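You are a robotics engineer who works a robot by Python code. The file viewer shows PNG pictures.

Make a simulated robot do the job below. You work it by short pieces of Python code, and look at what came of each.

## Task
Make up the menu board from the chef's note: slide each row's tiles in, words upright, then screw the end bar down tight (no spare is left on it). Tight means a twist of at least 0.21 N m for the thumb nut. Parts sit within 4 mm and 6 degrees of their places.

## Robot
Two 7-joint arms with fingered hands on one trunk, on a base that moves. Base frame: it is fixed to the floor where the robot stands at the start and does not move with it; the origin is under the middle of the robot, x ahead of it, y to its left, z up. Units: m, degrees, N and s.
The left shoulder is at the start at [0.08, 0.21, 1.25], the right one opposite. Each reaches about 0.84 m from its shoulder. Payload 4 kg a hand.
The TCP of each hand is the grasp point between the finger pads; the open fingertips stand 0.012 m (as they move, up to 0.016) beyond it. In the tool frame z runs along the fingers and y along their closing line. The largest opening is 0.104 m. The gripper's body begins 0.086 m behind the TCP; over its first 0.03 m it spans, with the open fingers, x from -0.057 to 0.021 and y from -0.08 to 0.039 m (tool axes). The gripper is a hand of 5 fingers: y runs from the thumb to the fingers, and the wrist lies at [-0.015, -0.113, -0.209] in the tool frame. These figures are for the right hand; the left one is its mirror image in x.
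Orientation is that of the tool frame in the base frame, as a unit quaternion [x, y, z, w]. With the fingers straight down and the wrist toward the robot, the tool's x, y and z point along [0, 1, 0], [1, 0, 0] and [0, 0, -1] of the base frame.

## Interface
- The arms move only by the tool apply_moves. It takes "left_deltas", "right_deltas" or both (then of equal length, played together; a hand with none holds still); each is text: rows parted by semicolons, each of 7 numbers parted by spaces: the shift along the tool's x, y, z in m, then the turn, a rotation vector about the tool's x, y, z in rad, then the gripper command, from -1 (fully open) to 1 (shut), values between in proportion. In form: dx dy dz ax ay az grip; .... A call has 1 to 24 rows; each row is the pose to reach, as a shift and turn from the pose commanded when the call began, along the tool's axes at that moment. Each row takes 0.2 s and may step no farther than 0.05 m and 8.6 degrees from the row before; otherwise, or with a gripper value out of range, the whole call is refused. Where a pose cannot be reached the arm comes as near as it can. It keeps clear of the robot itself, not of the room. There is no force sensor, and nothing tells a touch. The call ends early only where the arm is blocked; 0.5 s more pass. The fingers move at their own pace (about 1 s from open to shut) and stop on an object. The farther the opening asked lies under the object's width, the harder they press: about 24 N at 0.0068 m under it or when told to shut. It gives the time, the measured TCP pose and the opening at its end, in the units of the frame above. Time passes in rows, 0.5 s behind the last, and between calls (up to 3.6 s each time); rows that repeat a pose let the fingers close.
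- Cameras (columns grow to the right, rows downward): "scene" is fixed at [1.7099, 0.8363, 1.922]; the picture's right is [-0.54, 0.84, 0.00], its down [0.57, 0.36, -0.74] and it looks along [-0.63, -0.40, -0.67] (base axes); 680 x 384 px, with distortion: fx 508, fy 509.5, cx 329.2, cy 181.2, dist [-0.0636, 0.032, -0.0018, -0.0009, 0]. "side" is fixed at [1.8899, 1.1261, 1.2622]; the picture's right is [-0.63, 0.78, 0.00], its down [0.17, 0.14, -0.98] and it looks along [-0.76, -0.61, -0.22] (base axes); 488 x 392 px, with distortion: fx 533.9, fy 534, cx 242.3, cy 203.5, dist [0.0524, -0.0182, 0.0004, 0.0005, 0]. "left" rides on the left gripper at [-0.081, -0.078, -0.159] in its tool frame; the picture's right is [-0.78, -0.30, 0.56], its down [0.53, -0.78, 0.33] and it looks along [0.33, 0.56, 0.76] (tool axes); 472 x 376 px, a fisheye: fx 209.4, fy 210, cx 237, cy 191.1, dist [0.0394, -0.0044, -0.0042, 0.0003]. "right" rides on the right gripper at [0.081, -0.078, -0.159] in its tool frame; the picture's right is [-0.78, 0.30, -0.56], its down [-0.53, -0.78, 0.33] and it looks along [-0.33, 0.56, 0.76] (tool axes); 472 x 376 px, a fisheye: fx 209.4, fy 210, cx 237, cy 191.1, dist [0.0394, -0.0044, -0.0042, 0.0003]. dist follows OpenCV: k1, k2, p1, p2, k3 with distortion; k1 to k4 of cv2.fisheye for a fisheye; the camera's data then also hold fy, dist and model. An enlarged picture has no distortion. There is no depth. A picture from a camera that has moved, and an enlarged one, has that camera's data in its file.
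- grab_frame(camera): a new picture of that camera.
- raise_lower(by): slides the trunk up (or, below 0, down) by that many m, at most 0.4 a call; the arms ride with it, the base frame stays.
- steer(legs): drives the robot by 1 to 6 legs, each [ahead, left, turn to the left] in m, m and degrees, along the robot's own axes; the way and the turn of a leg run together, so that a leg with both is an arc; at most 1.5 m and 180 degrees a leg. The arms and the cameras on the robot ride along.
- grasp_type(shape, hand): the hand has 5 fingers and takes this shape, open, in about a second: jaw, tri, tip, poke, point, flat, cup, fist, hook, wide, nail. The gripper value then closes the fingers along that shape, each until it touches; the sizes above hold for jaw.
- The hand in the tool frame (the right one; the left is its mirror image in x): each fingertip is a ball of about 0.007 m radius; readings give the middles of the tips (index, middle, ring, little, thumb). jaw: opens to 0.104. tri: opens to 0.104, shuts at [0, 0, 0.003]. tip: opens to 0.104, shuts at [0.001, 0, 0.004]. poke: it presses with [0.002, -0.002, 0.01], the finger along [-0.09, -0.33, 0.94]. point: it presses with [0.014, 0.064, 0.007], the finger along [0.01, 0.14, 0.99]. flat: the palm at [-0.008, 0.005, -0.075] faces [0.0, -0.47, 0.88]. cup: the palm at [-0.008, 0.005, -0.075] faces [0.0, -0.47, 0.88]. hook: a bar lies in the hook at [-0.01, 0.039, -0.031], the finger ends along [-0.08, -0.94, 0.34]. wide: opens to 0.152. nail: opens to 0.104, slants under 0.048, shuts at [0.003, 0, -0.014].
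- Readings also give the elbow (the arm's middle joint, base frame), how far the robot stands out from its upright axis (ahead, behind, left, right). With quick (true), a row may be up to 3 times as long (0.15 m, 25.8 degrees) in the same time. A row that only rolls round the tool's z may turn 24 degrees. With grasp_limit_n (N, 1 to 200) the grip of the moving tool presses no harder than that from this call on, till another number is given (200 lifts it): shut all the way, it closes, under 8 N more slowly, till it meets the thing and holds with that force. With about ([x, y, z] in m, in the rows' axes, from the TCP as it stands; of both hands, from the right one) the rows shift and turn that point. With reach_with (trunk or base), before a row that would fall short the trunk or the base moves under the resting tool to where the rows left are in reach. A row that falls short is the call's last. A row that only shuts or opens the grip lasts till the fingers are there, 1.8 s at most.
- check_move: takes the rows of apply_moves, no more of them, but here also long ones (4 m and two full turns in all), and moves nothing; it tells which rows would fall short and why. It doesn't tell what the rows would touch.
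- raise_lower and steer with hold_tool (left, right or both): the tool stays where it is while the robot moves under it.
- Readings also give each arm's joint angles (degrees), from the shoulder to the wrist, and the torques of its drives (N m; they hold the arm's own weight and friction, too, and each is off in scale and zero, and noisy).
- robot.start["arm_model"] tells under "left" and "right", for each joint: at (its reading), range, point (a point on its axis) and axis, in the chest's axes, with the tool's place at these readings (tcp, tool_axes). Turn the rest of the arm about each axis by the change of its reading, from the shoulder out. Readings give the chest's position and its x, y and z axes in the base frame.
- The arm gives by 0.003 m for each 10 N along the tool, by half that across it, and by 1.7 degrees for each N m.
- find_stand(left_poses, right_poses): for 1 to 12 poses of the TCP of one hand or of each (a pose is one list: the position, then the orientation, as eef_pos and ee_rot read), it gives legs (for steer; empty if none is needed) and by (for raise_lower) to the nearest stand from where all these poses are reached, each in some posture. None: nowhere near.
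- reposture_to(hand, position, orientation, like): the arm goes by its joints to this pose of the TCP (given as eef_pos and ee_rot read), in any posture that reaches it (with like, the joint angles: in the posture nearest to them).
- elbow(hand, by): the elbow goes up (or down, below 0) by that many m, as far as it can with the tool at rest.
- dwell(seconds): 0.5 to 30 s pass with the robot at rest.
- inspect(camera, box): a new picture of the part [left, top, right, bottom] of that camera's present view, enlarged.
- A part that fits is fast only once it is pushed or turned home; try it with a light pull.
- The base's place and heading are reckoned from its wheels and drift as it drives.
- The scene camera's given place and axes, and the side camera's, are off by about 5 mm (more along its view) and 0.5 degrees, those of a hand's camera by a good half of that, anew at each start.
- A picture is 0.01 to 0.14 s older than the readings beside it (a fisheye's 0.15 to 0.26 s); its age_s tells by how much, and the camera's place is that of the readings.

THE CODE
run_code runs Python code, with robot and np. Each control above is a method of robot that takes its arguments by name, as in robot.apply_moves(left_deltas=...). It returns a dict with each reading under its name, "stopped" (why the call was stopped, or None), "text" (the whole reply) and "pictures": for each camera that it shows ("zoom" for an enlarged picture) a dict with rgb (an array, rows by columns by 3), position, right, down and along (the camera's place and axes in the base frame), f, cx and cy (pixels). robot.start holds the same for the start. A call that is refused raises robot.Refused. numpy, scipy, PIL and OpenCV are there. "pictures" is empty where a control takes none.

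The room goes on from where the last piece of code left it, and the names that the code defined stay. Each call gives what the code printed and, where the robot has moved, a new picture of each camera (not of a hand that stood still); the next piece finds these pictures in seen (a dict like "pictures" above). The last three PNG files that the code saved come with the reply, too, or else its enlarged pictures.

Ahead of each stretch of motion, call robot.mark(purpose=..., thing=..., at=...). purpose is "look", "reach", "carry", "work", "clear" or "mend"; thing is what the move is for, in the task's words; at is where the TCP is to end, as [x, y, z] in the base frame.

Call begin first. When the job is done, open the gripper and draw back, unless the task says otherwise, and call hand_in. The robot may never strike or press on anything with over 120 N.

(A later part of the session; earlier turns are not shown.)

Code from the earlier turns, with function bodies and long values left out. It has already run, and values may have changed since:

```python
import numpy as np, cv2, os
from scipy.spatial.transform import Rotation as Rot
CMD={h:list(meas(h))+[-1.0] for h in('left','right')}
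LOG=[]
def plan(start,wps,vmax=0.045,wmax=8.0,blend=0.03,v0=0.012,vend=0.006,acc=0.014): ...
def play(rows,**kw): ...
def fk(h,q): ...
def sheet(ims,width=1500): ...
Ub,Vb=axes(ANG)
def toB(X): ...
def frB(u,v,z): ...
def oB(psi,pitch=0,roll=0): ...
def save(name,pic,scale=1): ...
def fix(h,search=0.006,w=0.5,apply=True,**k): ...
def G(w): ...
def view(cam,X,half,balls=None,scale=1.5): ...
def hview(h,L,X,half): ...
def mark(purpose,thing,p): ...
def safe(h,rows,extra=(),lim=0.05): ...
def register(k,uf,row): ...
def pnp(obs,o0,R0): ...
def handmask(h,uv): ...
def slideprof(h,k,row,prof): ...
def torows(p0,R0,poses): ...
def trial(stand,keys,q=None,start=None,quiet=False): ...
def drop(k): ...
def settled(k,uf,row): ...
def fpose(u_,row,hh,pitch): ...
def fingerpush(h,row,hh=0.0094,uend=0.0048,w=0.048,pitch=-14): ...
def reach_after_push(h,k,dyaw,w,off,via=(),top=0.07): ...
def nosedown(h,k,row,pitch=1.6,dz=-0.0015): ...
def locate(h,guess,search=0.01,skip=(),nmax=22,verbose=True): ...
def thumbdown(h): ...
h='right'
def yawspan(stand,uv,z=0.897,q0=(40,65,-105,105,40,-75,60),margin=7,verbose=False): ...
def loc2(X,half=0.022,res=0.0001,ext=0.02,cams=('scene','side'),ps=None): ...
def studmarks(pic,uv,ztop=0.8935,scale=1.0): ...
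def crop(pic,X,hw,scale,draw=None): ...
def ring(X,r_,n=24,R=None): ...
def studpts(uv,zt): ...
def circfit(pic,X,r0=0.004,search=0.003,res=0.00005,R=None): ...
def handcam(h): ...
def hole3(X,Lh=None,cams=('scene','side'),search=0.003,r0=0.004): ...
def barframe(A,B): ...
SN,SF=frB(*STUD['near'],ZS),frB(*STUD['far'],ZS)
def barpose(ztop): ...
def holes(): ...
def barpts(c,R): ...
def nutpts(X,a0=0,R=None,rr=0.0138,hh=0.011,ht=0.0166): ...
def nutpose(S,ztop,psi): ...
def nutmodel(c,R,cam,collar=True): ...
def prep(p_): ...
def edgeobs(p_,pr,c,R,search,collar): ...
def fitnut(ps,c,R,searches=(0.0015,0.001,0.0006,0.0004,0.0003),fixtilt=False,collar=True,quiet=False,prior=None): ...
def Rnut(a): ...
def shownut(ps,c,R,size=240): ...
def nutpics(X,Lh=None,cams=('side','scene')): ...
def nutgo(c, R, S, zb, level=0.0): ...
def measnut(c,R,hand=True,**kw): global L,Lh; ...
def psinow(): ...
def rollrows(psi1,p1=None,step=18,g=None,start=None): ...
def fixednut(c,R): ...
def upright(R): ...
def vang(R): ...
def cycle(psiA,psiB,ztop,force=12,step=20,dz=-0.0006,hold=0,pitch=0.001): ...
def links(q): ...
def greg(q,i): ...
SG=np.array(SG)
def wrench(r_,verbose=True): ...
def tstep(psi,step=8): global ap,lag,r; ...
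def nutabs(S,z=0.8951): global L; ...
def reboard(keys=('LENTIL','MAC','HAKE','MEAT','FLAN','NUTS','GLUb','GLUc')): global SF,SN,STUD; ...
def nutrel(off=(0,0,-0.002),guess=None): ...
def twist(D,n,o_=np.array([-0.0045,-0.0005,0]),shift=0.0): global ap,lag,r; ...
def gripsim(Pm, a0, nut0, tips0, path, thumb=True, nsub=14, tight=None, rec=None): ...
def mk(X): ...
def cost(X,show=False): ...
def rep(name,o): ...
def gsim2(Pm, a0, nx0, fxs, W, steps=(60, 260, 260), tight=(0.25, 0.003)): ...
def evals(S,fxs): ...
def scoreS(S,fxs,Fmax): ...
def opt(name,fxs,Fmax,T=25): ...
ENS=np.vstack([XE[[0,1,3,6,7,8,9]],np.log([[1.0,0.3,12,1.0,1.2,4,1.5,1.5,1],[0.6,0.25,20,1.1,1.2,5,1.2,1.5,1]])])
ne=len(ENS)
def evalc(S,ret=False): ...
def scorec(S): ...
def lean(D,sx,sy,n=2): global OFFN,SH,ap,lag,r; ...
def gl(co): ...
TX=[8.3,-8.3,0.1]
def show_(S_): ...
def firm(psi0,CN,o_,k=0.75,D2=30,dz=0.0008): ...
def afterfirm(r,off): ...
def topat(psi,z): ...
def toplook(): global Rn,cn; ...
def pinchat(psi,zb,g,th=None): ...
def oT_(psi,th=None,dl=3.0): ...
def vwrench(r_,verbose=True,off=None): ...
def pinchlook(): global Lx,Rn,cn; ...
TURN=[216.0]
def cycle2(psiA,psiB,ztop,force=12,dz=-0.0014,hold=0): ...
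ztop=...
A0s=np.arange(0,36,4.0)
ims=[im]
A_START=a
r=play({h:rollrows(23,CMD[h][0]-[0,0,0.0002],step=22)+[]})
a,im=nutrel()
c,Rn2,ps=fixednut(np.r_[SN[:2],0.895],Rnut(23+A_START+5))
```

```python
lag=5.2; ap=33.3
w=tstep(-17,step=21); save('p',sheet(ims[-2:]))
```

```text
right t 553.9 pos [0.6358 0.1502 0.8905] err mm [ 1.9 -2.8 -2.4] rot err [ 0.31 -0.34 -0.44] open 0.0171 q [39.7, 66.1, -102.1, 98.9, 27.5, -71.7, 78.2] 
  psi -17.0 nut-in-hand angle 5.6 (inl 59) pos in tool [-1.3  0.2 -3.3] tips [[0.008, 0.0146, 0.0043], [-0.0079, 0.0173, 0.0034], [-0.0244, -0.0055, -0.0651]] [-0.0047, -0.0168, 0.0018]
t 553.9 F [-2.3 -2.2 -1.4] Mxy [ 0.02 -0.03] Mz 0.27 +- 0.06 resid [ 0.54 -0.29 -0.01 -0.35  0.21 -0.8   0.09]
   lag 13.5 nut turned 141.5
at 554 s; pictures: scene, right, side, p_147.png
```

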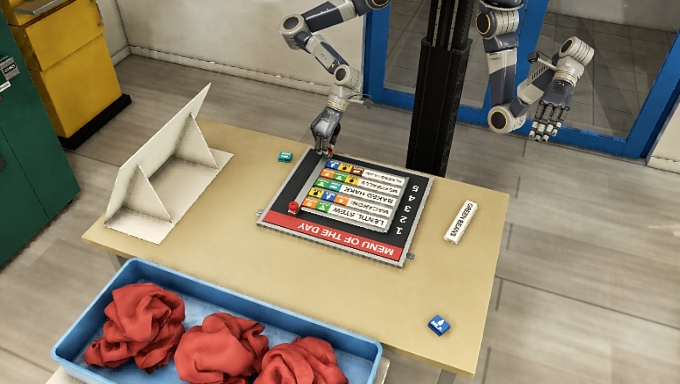

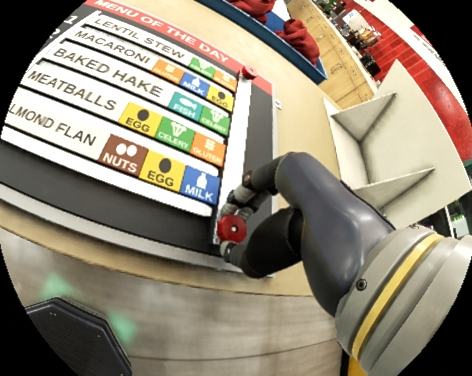

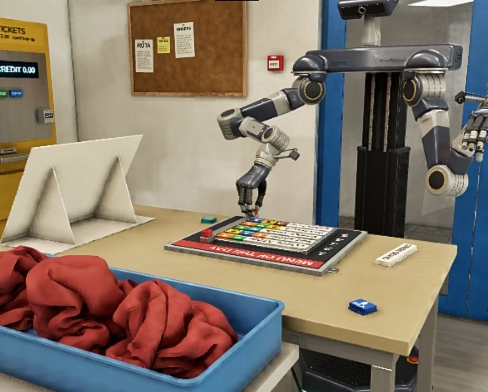

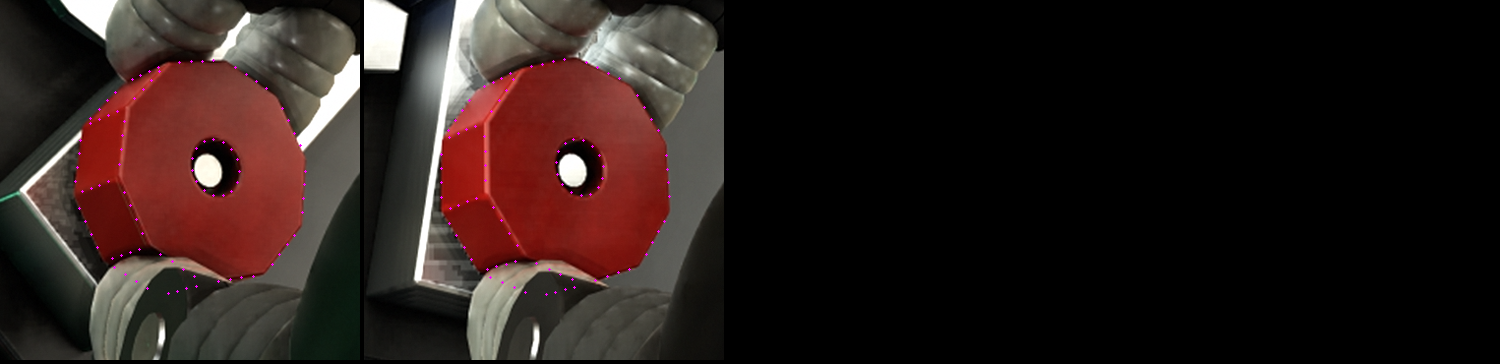

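```python
w=tstep(-49,step=21); save('p',sheet(ims[-2:]))
```

```text
right t 554.8 pos [0.6352 0.1499 0.8915] err mm [ 1.3 -3.1 -1.4] rot err [-0.05 -0.15 -0.25] open 0.0169 q [26.5, 61.1, -93.3, 90.6, 24.7, -96.0, 102.8] 
  psi -49.0 nut-in-hand angle 23.4 (inl 64) pos in tool [-1.5  0.4 -3.1] tips [[0.0087, 0.014, 0.0037], [-0.0103, 0.0165, 0.0038], [-0.0244, -0.0055, -0.0651]] [-0.0032, -0.0173, 0.0021]
t 554.8 F [-3.4 -1.   0. ] Mxy [-0.04 -0.02] Mz 0.39 +- 0.06 resid [ 0.6  -0.42 -0.62 -0.53  0.36 -1.01  0.17]
   lag 31.3 nut turned 155.7
at 555 s; pictures: scene, right, side, p_148.png
```

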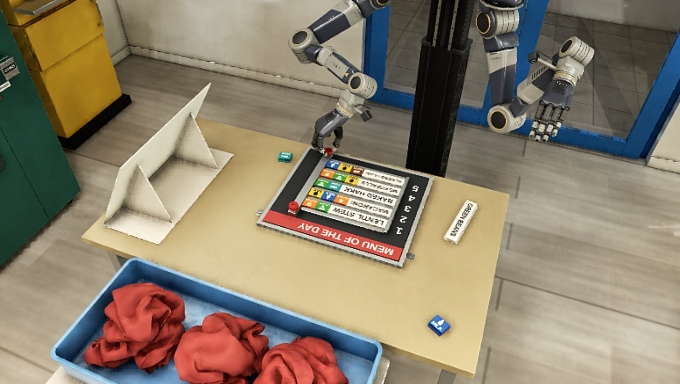

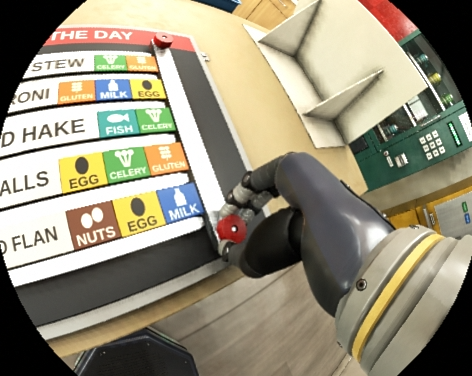

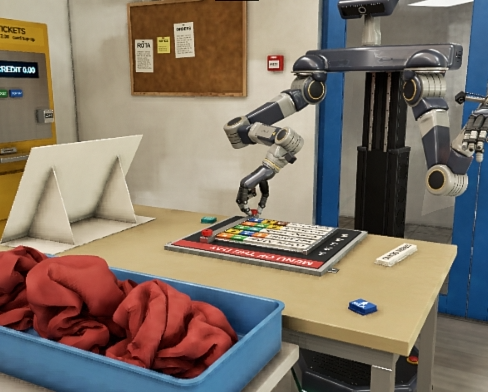

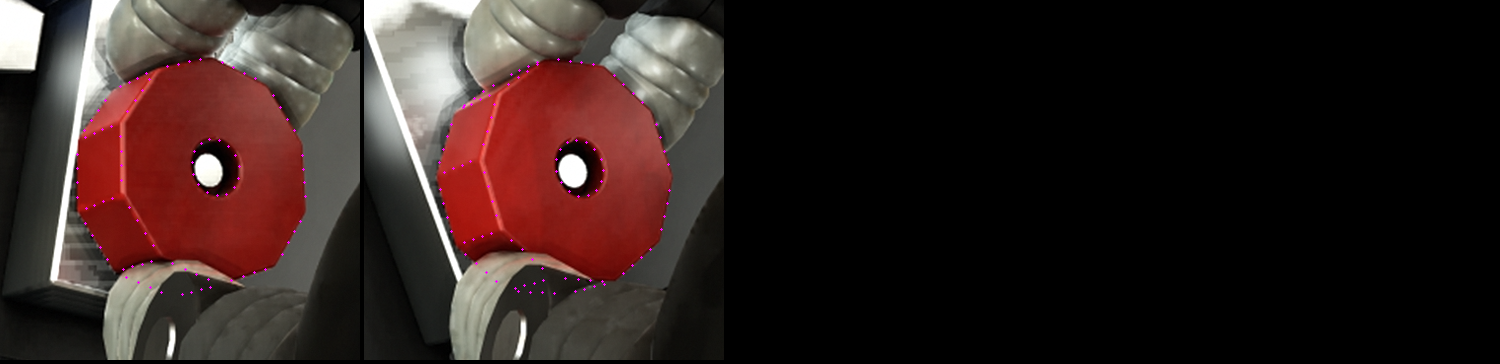

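```python
rr=robot.grab_frame(camera='side'); print([k for k in rr.keys()]); print(rr['text'][:600])
print(SG)
```

```text
['stopped', 'text', 'taken', 'pictures']
taken
[0.3264 0.4804 0.2083 0.2419 0.0747 0.0816 0.0361]
at 555 s; pictures: none, as the robot has not moved
```

```python
LG=[l for l in LOG if 'right_joint torques' in l]
Qs=np.array([l['right_joint angles'] for l in LG]); Ts=np.array([l['right_joint torques'] for l in LG]); tt=np.array([l['time'] for l in LG]); op=np.array([l['right_opening'] for l in LG])
dQ=np.diff(Qs,axis=0,prepend=Qs[:1]); Sg=np.zeros_like(dQ)
for k in range(1,len(LG)): Sg[k]=np.where(np.abs(dQ[k])>0.35,np.sign(dQ[k]),Sg[k-1]*0.5)
loaded=((tt>333)&(tt<345))|((tt>360)&(tt<362))|((tt>416)&(tt<422))|((tt>427)&(tt<431.5))|((tt>436)&(tt<439))|((tt>444)&(tt<445))|((tt>450)&(tt<453))|((tt>461)&(tt<462))|((tt>465)&(tt<469))|((tt>476)&(tt<478))|((tt>494)&(tt<508))|(tt>552)
GM2=[];SG2=[];E=np.zeros_like(Ts)
for i in range(7):
    A_=np.array([np.r_[greg(q,i),s_[i]] for q,s_ in zip(Qs,Sg)]); m=~loaded; w_=np.ones(m.sum())
    for it in range(8):
        x_=np.linalg.solve((A_[m]*w_[:,None]).T@A_[m]+1e-5*np.eye(A_.shape[1]),(A_[m]*w_[:,None]).T@Ts[m,i]); e_=Ts[m,i]-A_[m]@x_; s_=1.48*np.median(np.abs(e_)); w_=1/(1+(e_/(2.5*s_))**2)
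    GM2.append(x_); SG2.append(s_); E[:,i]=Ts[:,i]-A_@x_; print(i,'sd %.3f friction %.3f'%(s_,x_[-1]))
SG2=np.array(SG2)*1.05
for k in np.where(tt>380)[0]:
    q=Qs[k]; p,R,axs,pts=fk('right',q); pc=p+R@np.array([0,0,0.0036]); Jm=np.c_[np.cross(axs,pc-pts),axs]
    Wi=np.diag(1/SG2**2); Pr=np.diag(1/np.array([10,10,10,0.05,0.05,1.0])**2); C=np.linalg.inv(Jm.T@Wi@Jm+Pr); w=C@Jm.T@Wi@E[k]
    y=Rot.from_quat(LG[k]['right_ee_rot']).apply([0,1,0])
    print('%.1f %s psi %4.0f op %.3f'%(tt[k],'L' if loaded[k] else '.',np.degrees(np.arctan2(-y@Ub,y@Vb)),op[k]),'F',w[:3].round(0),'twist %5.2f +- %.2f'%(-w[5],np.sqrt(C[5,5])))
```

```text
0 sd 0.296 friction -0.040
1 sd 0.466 friction 0.027
2 sd 0.196 friction -0.036
3 sd 0.255 friction -0.050
4 sd 0.074 friction -0.000
5 sd 0.079 friction -0.002
6 sd 0.039 friction -0.004
380.4 . psi  132 op 0.022 F [ 0. -0. -1.] twist  0.01 +- 0.05
383.5 . psi  -84 op 0.019 F [-0.  0. -0.] twist -0.03 +- 0.06
388.9 . psi  132 op 0.020 F [ 1. -1.  1.] twist -0.03 +- 0.05
392.1 . psi  -85 op 0.020 F [-1. -1. -0.] twist  0.01 +- 0.06
397.3 . psi  132 op 0.020 F [1. 0. 0.] twist -0.02 +- 0.05
400.4 . psi  -84 op 0.020 F [-1. -1. -1.] twist  0.03 +- 0.06
406.6 . psi  132 op 0.022 F [ 1. -2.  1.] twist -0.02 +- 0.05
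409.7 . psi  -85 op 0.020 F [-1. -1. -1.] twist -0.08 +- 0.06
415.3 . psi  131 op 0.019 F [ 0. -0.  1.] twist  0.08 +- 0.05
417.2 L psi   24 op 0.017 F [ 0. -3. -0.] twist  0.15 +- 0.06
418.3 L psi   -4 op 0.017 F [ 1. -3.  1.] twist  0.05 +- 0.06
419.4 L psi  -31 op 0.018 F [-0. -4.  2.] twist  0.11 +- 0.06
420.5 L psi  -58 op 0.017 F [-1. -5.  0.] twist  0.10 +- 0.06
421.6 L psi  -84 op 0.017 F [-4. -3.  0.] twist  0.16 +- 0.06
426.4 . psi   81 op 0.019 F [-0. -0. -0.] twist -0.02 +- 0.06
427.5 L psi   60 op 0.018 F [ 4. -1. -1.] twist  0.13 +- 0.06
428.6 L psi   40 op 0.018 F [ 4. -0. -1.] twist  0.29 +- 0.06
429.7 L psi   20 op 0.015 F [ -3. -12.   3.] twist  0.15 +- 0.06
430.8 L psi   -0 op 0.013 F [ -7. -14.  -1.] twist  0.06 +- 0.06
432.0 . psi   -1 op 0.044 F [-1. -0.  1.] twist -0.03 +- 0.06
435.4 . psi   99 op 0.018 F [ 1. -1.  1.] twist  0.02 +- 0.05
436.3 L psi   85 op 0.017 F [2. 0. 1.] twist  0.07 +- 0.05
437.0 L psi   77 op 0.016 F [3. 0. 1.] twist  0.21 +- 0.06
437.7 L psi   71 op 0.017 F [ 4. -0.  1.] twist  0.24 +- 0.06
438.4 L psi   65 op 0.016 F [ 6. -2.  1.] twist  0.19 +- 0.06
440.4 . psi   65 op 0.042 F [-0. -0. -0.] twist  0.07 +- 0.06
443.1 . psi  111 op 0.018 F [-0.  0.  0.] twist -0.02 +- 0.05
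444.2 L psi   70 op 0.012 F [ 1. -1.  2.] twist  0.21 +- 0.06
445.7 . psi   69 op 0.041 F [-0. -0. -0.] twist -0.01 +- 0.06
446.6 . psi   69 op 0.099 F [ 0. -0.  0.] twist -0.03 +- 0.06
448.3 . psi  116 op 0.037 F [-0.  0. -0.] twist  0.08 +- 0.05
449.6 . psi  116 op 0.018 F [ 1.  0. -1.] twist -0.06 +- 0.05
450.5 L psi   90 op 0.015 F [ 6.  3. -0.] twist  0.22 +- 0.05
451.4 L psi   90 op 0.013 F [ 6. -2. -1.] twist  0.23 +- 0.05
452.7 L psi   65 op 0.004 F [12. -7. -1.] twist  0.09 +- 0.06
453.6 . psi   65 op 0.058 F [-0.  0.  0.] twist -0.05 +- 0.06
454.9 . psi   65 op 0.094 F [-0. -0.  1.] twist -0.01 +- 0.06
457.8 . psi  129 op 0.043 F [-0.  0. -0.] twist -0.01 +- 0.05
459.6 . psi  129 op 0.022 F [ 0. -1. -1.] twist -0.01 +- 0.05
461.3 L psi   53 op 0.008 F [-13.  -4.   4.] twist -0.11 +- 0.06
464.6 . psi  110 op 0.006 F [ 0.  0. -0.] twist  0.07 +- 0.05
465.9 L psi  110 op 0.005 F [  5.   1. -23.] twist -0.05 +- 0.05
468.3 L psi   49 op 0.006 F [  5.  -0. -29.] twist  0.14 +- 0.06
469.4 . psi   49 op 0.004 F [-0. -0.  0.] twist -0.05 +- 0.06
470.3 . psi   49 op 0.093 F [ 0.  0. -1.] twist  0.01 +- 0.06
473.7 . psi   21 op 0.045 F [ 0. -1.  1.] twist -0.14 +- 0.11
475.7 . psi   22 op 0.024 F [-0. -2.  1.] twist  0.19 +- 0.11
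477.0 L psi   -4 op 0.021 F [ 1. -3. -4.] twist  0.29 +- 0.11
479.7 . psi    5 op 0.095 F [ 0. -1. -0.] twist -0.06 +- 0.08
480.6 . psi    5 op 0.098 F [-0. -0.  0.] twist  0.01 +- 0.08
484.2 . psi   56 op 0.037 F [ 0.  1. -1.] twist -0.02 +- 0.06
486.3 . psi   57 op 0.023 F [ 0.  1. -1.] twist -0.00 +- 0.06
489.6 . psi  120 op 0.022 F [ 0. -0.  0.] twist  0.01 +- 0.05
492.1 . psi  119 op 0.021 F [-0.  0. -1.] twist -0.04 +- 0.05
493.1 . psi  120 op 0.021 F [-0. -0.  0.] twist  0.00 +- 0.05
494.8 L psi  120 op 0.021 F [ 1. -0. -3.] twist -0.03 +- 0.05
498.5 L psi  -96 op 0.021 F [ 4.  2. -0.] twist  0.09 +- 0.06
504.5 L psi  137 op 0.024 F [-3. -0.  1.] twist  0.05 +- 0.05
507.8 L psi  -96 op 0.024 F [4. 2. 2.] twist  0.07 +- 0.06
513.4 . psi  137 op 0.024 F [-2.  1.  1.] twist  0.00 +- 0.05
516.9 . psi  -96 op 0.023 F [ 1. -0.  0.] twist  0.04 +- 0.06
522.8 . psi  137 op 0.021 F [ 0. -0. -0.] twist  0.04 +- 0.05
526.1 . psi  -96 op 0.019 F [-1.  2.  0.] twist  0.09 +- 0.06
532.0 . psi  138 op 0.021 F [-2.  1.  1.] twist  0.01 +- 0.05
535.5 . psi  -97 op 0.020 F [-1. -0. -1.] twist  0.02 +- 0.06
541.6 . psi  137 op 0.022 F [-2.  1.  0.] twist  0.00 +- 0.05
544.9 . psi  -96 op 0.021 F [0. 1. 1.] twist -0.05 +- 0.06
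550.7 . psi  138 op 0.021 F [0. 1. 0.] twist -0.03 +- 0.05
553.1 L psi   23 op 0.018 F [-1. -1.  0.] twist  0.08 +- 0.06
553.9 L psi  -17 op 0.017 F [-3. -2.  2.] twist  0.28 +- 0.06
554.8 L psi  -49 op 0.017 F [-3. -2.  1.] twist  0.39 +- 0.06
at 555 s; pictures: none, as the robot has not moved
```

```python
p,R,g=CMD[h]
pe=frB(0.06,-0.24,1.03); Re=oB(-10)
rows=[(p,R,G(0.048))]+plan((p,R,G(0.048)),[(p+[0,0,0.045],R,G(0.07)),(pe,Re,-1.0)],v0=0.008,vmax=0.035,vend=0.006)
if safe(h,rows):
    mark('clear','thumb nut',pe); r=play({h:rows+[rows[-1]]})
reboard()
cN,RN,psN=fixednut(np.r_[SN[:2],0.895],Rnut(10)); cF,RF,psF=fixednut(np.r_[SF[:2],0.895],Rnut(25.5))
save('p',sheet([view('side',np.r_[SN[:2],0.882],0.035)['rgb'],view('side',np.r_[SF[:2],0.882],0.035)['rgb'],view('scene',frB(-0.12,0,0.865),0.3)['rgb']]))
```

```text
9 rows; every row is in reach ; clear 0.306 elbow min z 1.11 end [ 0.3  -0.52  1.17] [ 62.  75. -85. 128.  49. -85.  61.] True
right t 558.1 pos [0.539  0.0843 1.0276] err mm [ 0.8 -4.7 -2.4] rot err [ 0.08  0.08 -0.23] open 0.0974 q [62.6, 75.2, -86.3, 128.4, 47.7, -84.4, 61.6] 
n 8 turn 0.038 resid mm [0.18 0.07 0.05 0.14 0.21 0.08 0.25 0.18]
[0.0157 0.1323] [ 0.0153 -0.133 ]
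 nut top [ 0.0154 -0.1328  0.895 ] axis lean (u,v deg) [-0.   0.2] vertex at 14.1 bottom [ 0.0154 -0.1328  0.8793] inl 163/200
 nut top [0.0153 0.1329 0.895 ] axis lean (u,v deg) [-0.1  0.1] vertex at 25.8 bottom [0.0154 0.1329 0.8793] inl 157/212
at 574 s; pictures: scene, right, side, p_149.png
```

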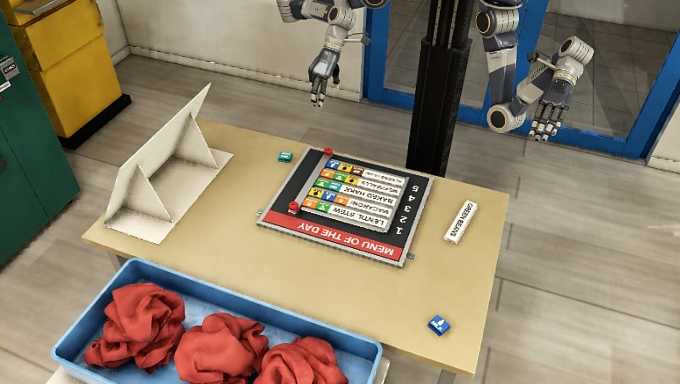

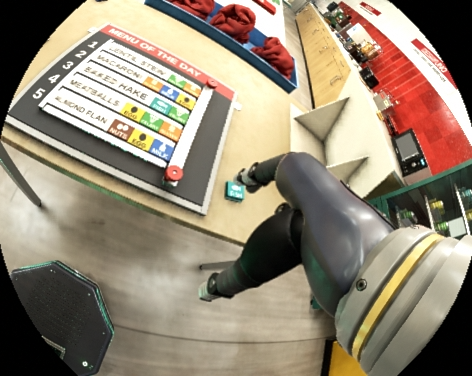

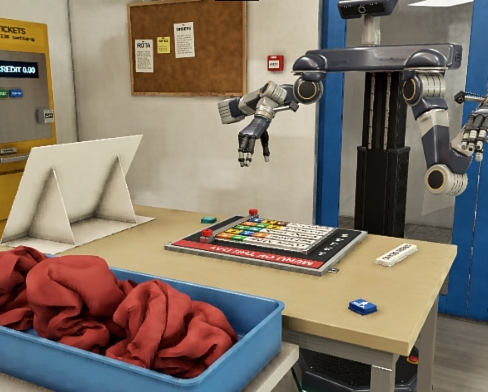

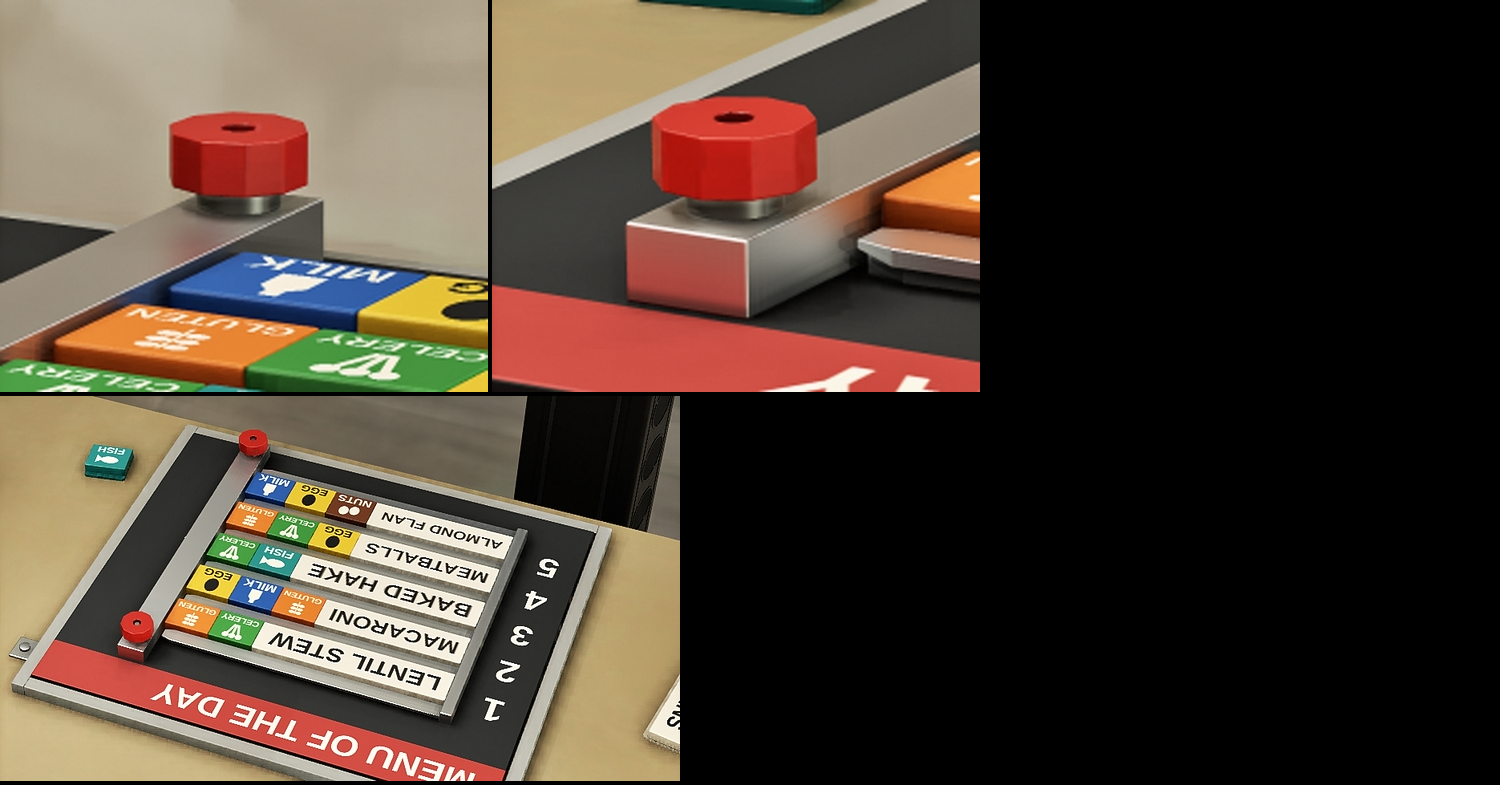

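```python
L=fix(h,apply=False,search=0.008)
ims_=[np.ascontiguousarray(view('scene',frB(u_,0.0,0.87),0.16)['rgb'][::-1,::-1]) for u_ in(-0.2,-0.04)]
ims_.append(hview(h,L,frB(-0.11,0,0.87),60)['rgb'] if L is not None else ims_[0])
ims_.append(view('side',frB(-0.11,0,0.87),0.18)['rgb'])
save('p',sheet(ims_))
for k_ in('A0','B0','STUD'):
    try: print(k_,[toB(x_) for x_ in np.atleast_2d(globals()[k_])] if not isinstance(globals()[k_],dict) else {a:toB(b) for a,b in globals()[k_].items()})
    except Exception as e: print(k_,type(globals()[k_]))
```

```text
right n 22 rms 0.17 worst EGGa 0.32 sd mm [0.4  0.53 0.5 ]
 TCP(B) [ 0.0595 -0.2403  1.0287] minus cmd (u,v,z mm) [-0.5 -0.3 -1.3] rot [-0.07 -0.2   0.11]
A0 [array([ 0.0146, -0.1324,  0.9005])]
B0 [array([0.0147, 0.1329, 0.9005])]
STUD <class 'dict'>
at 587 s; pictures: p_150.png
```

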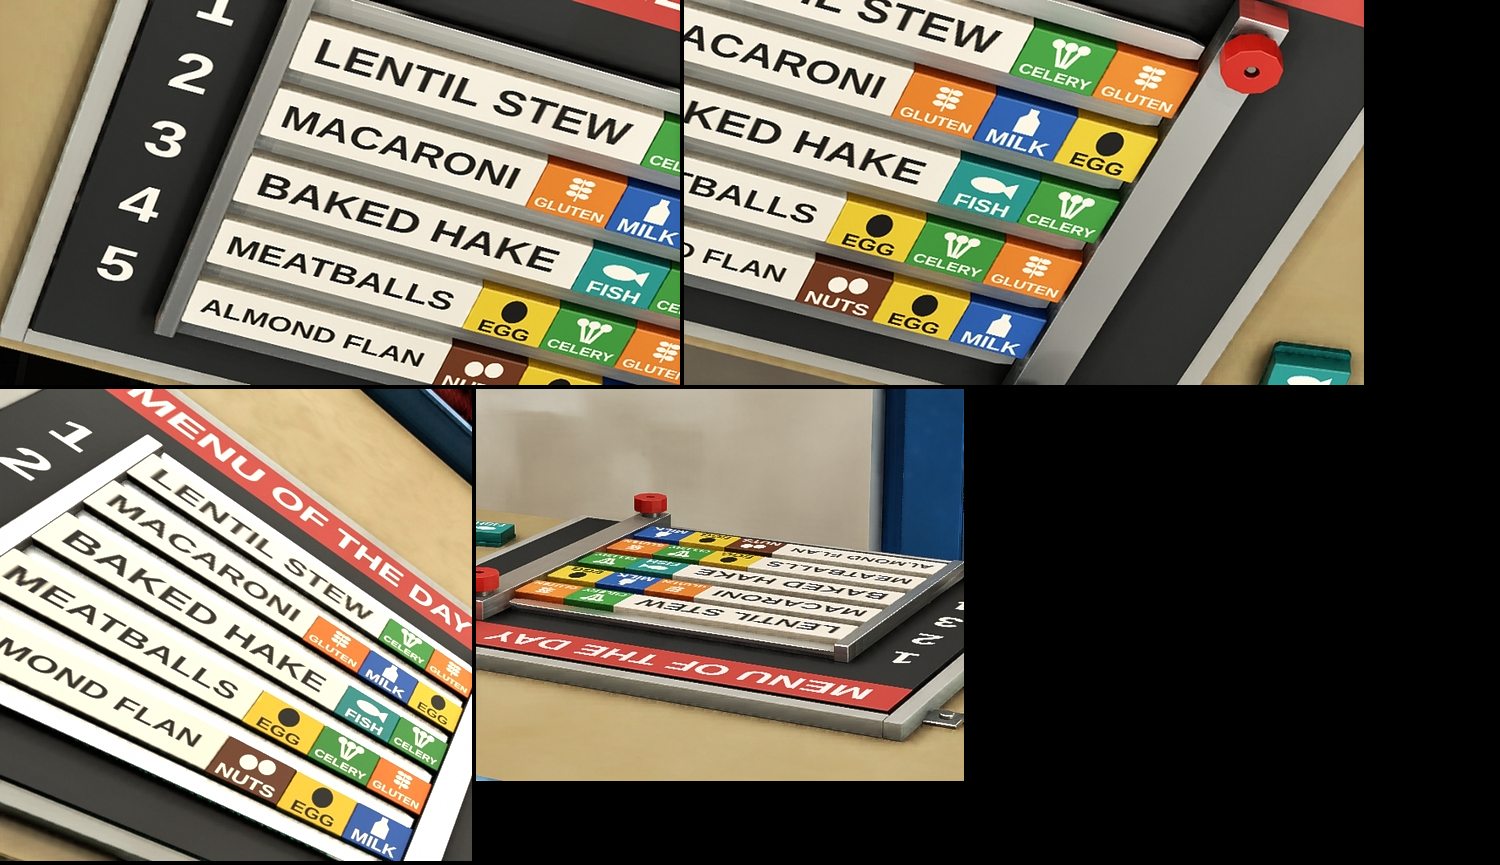

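Request:
hand_in()

```text
Handed in.
```

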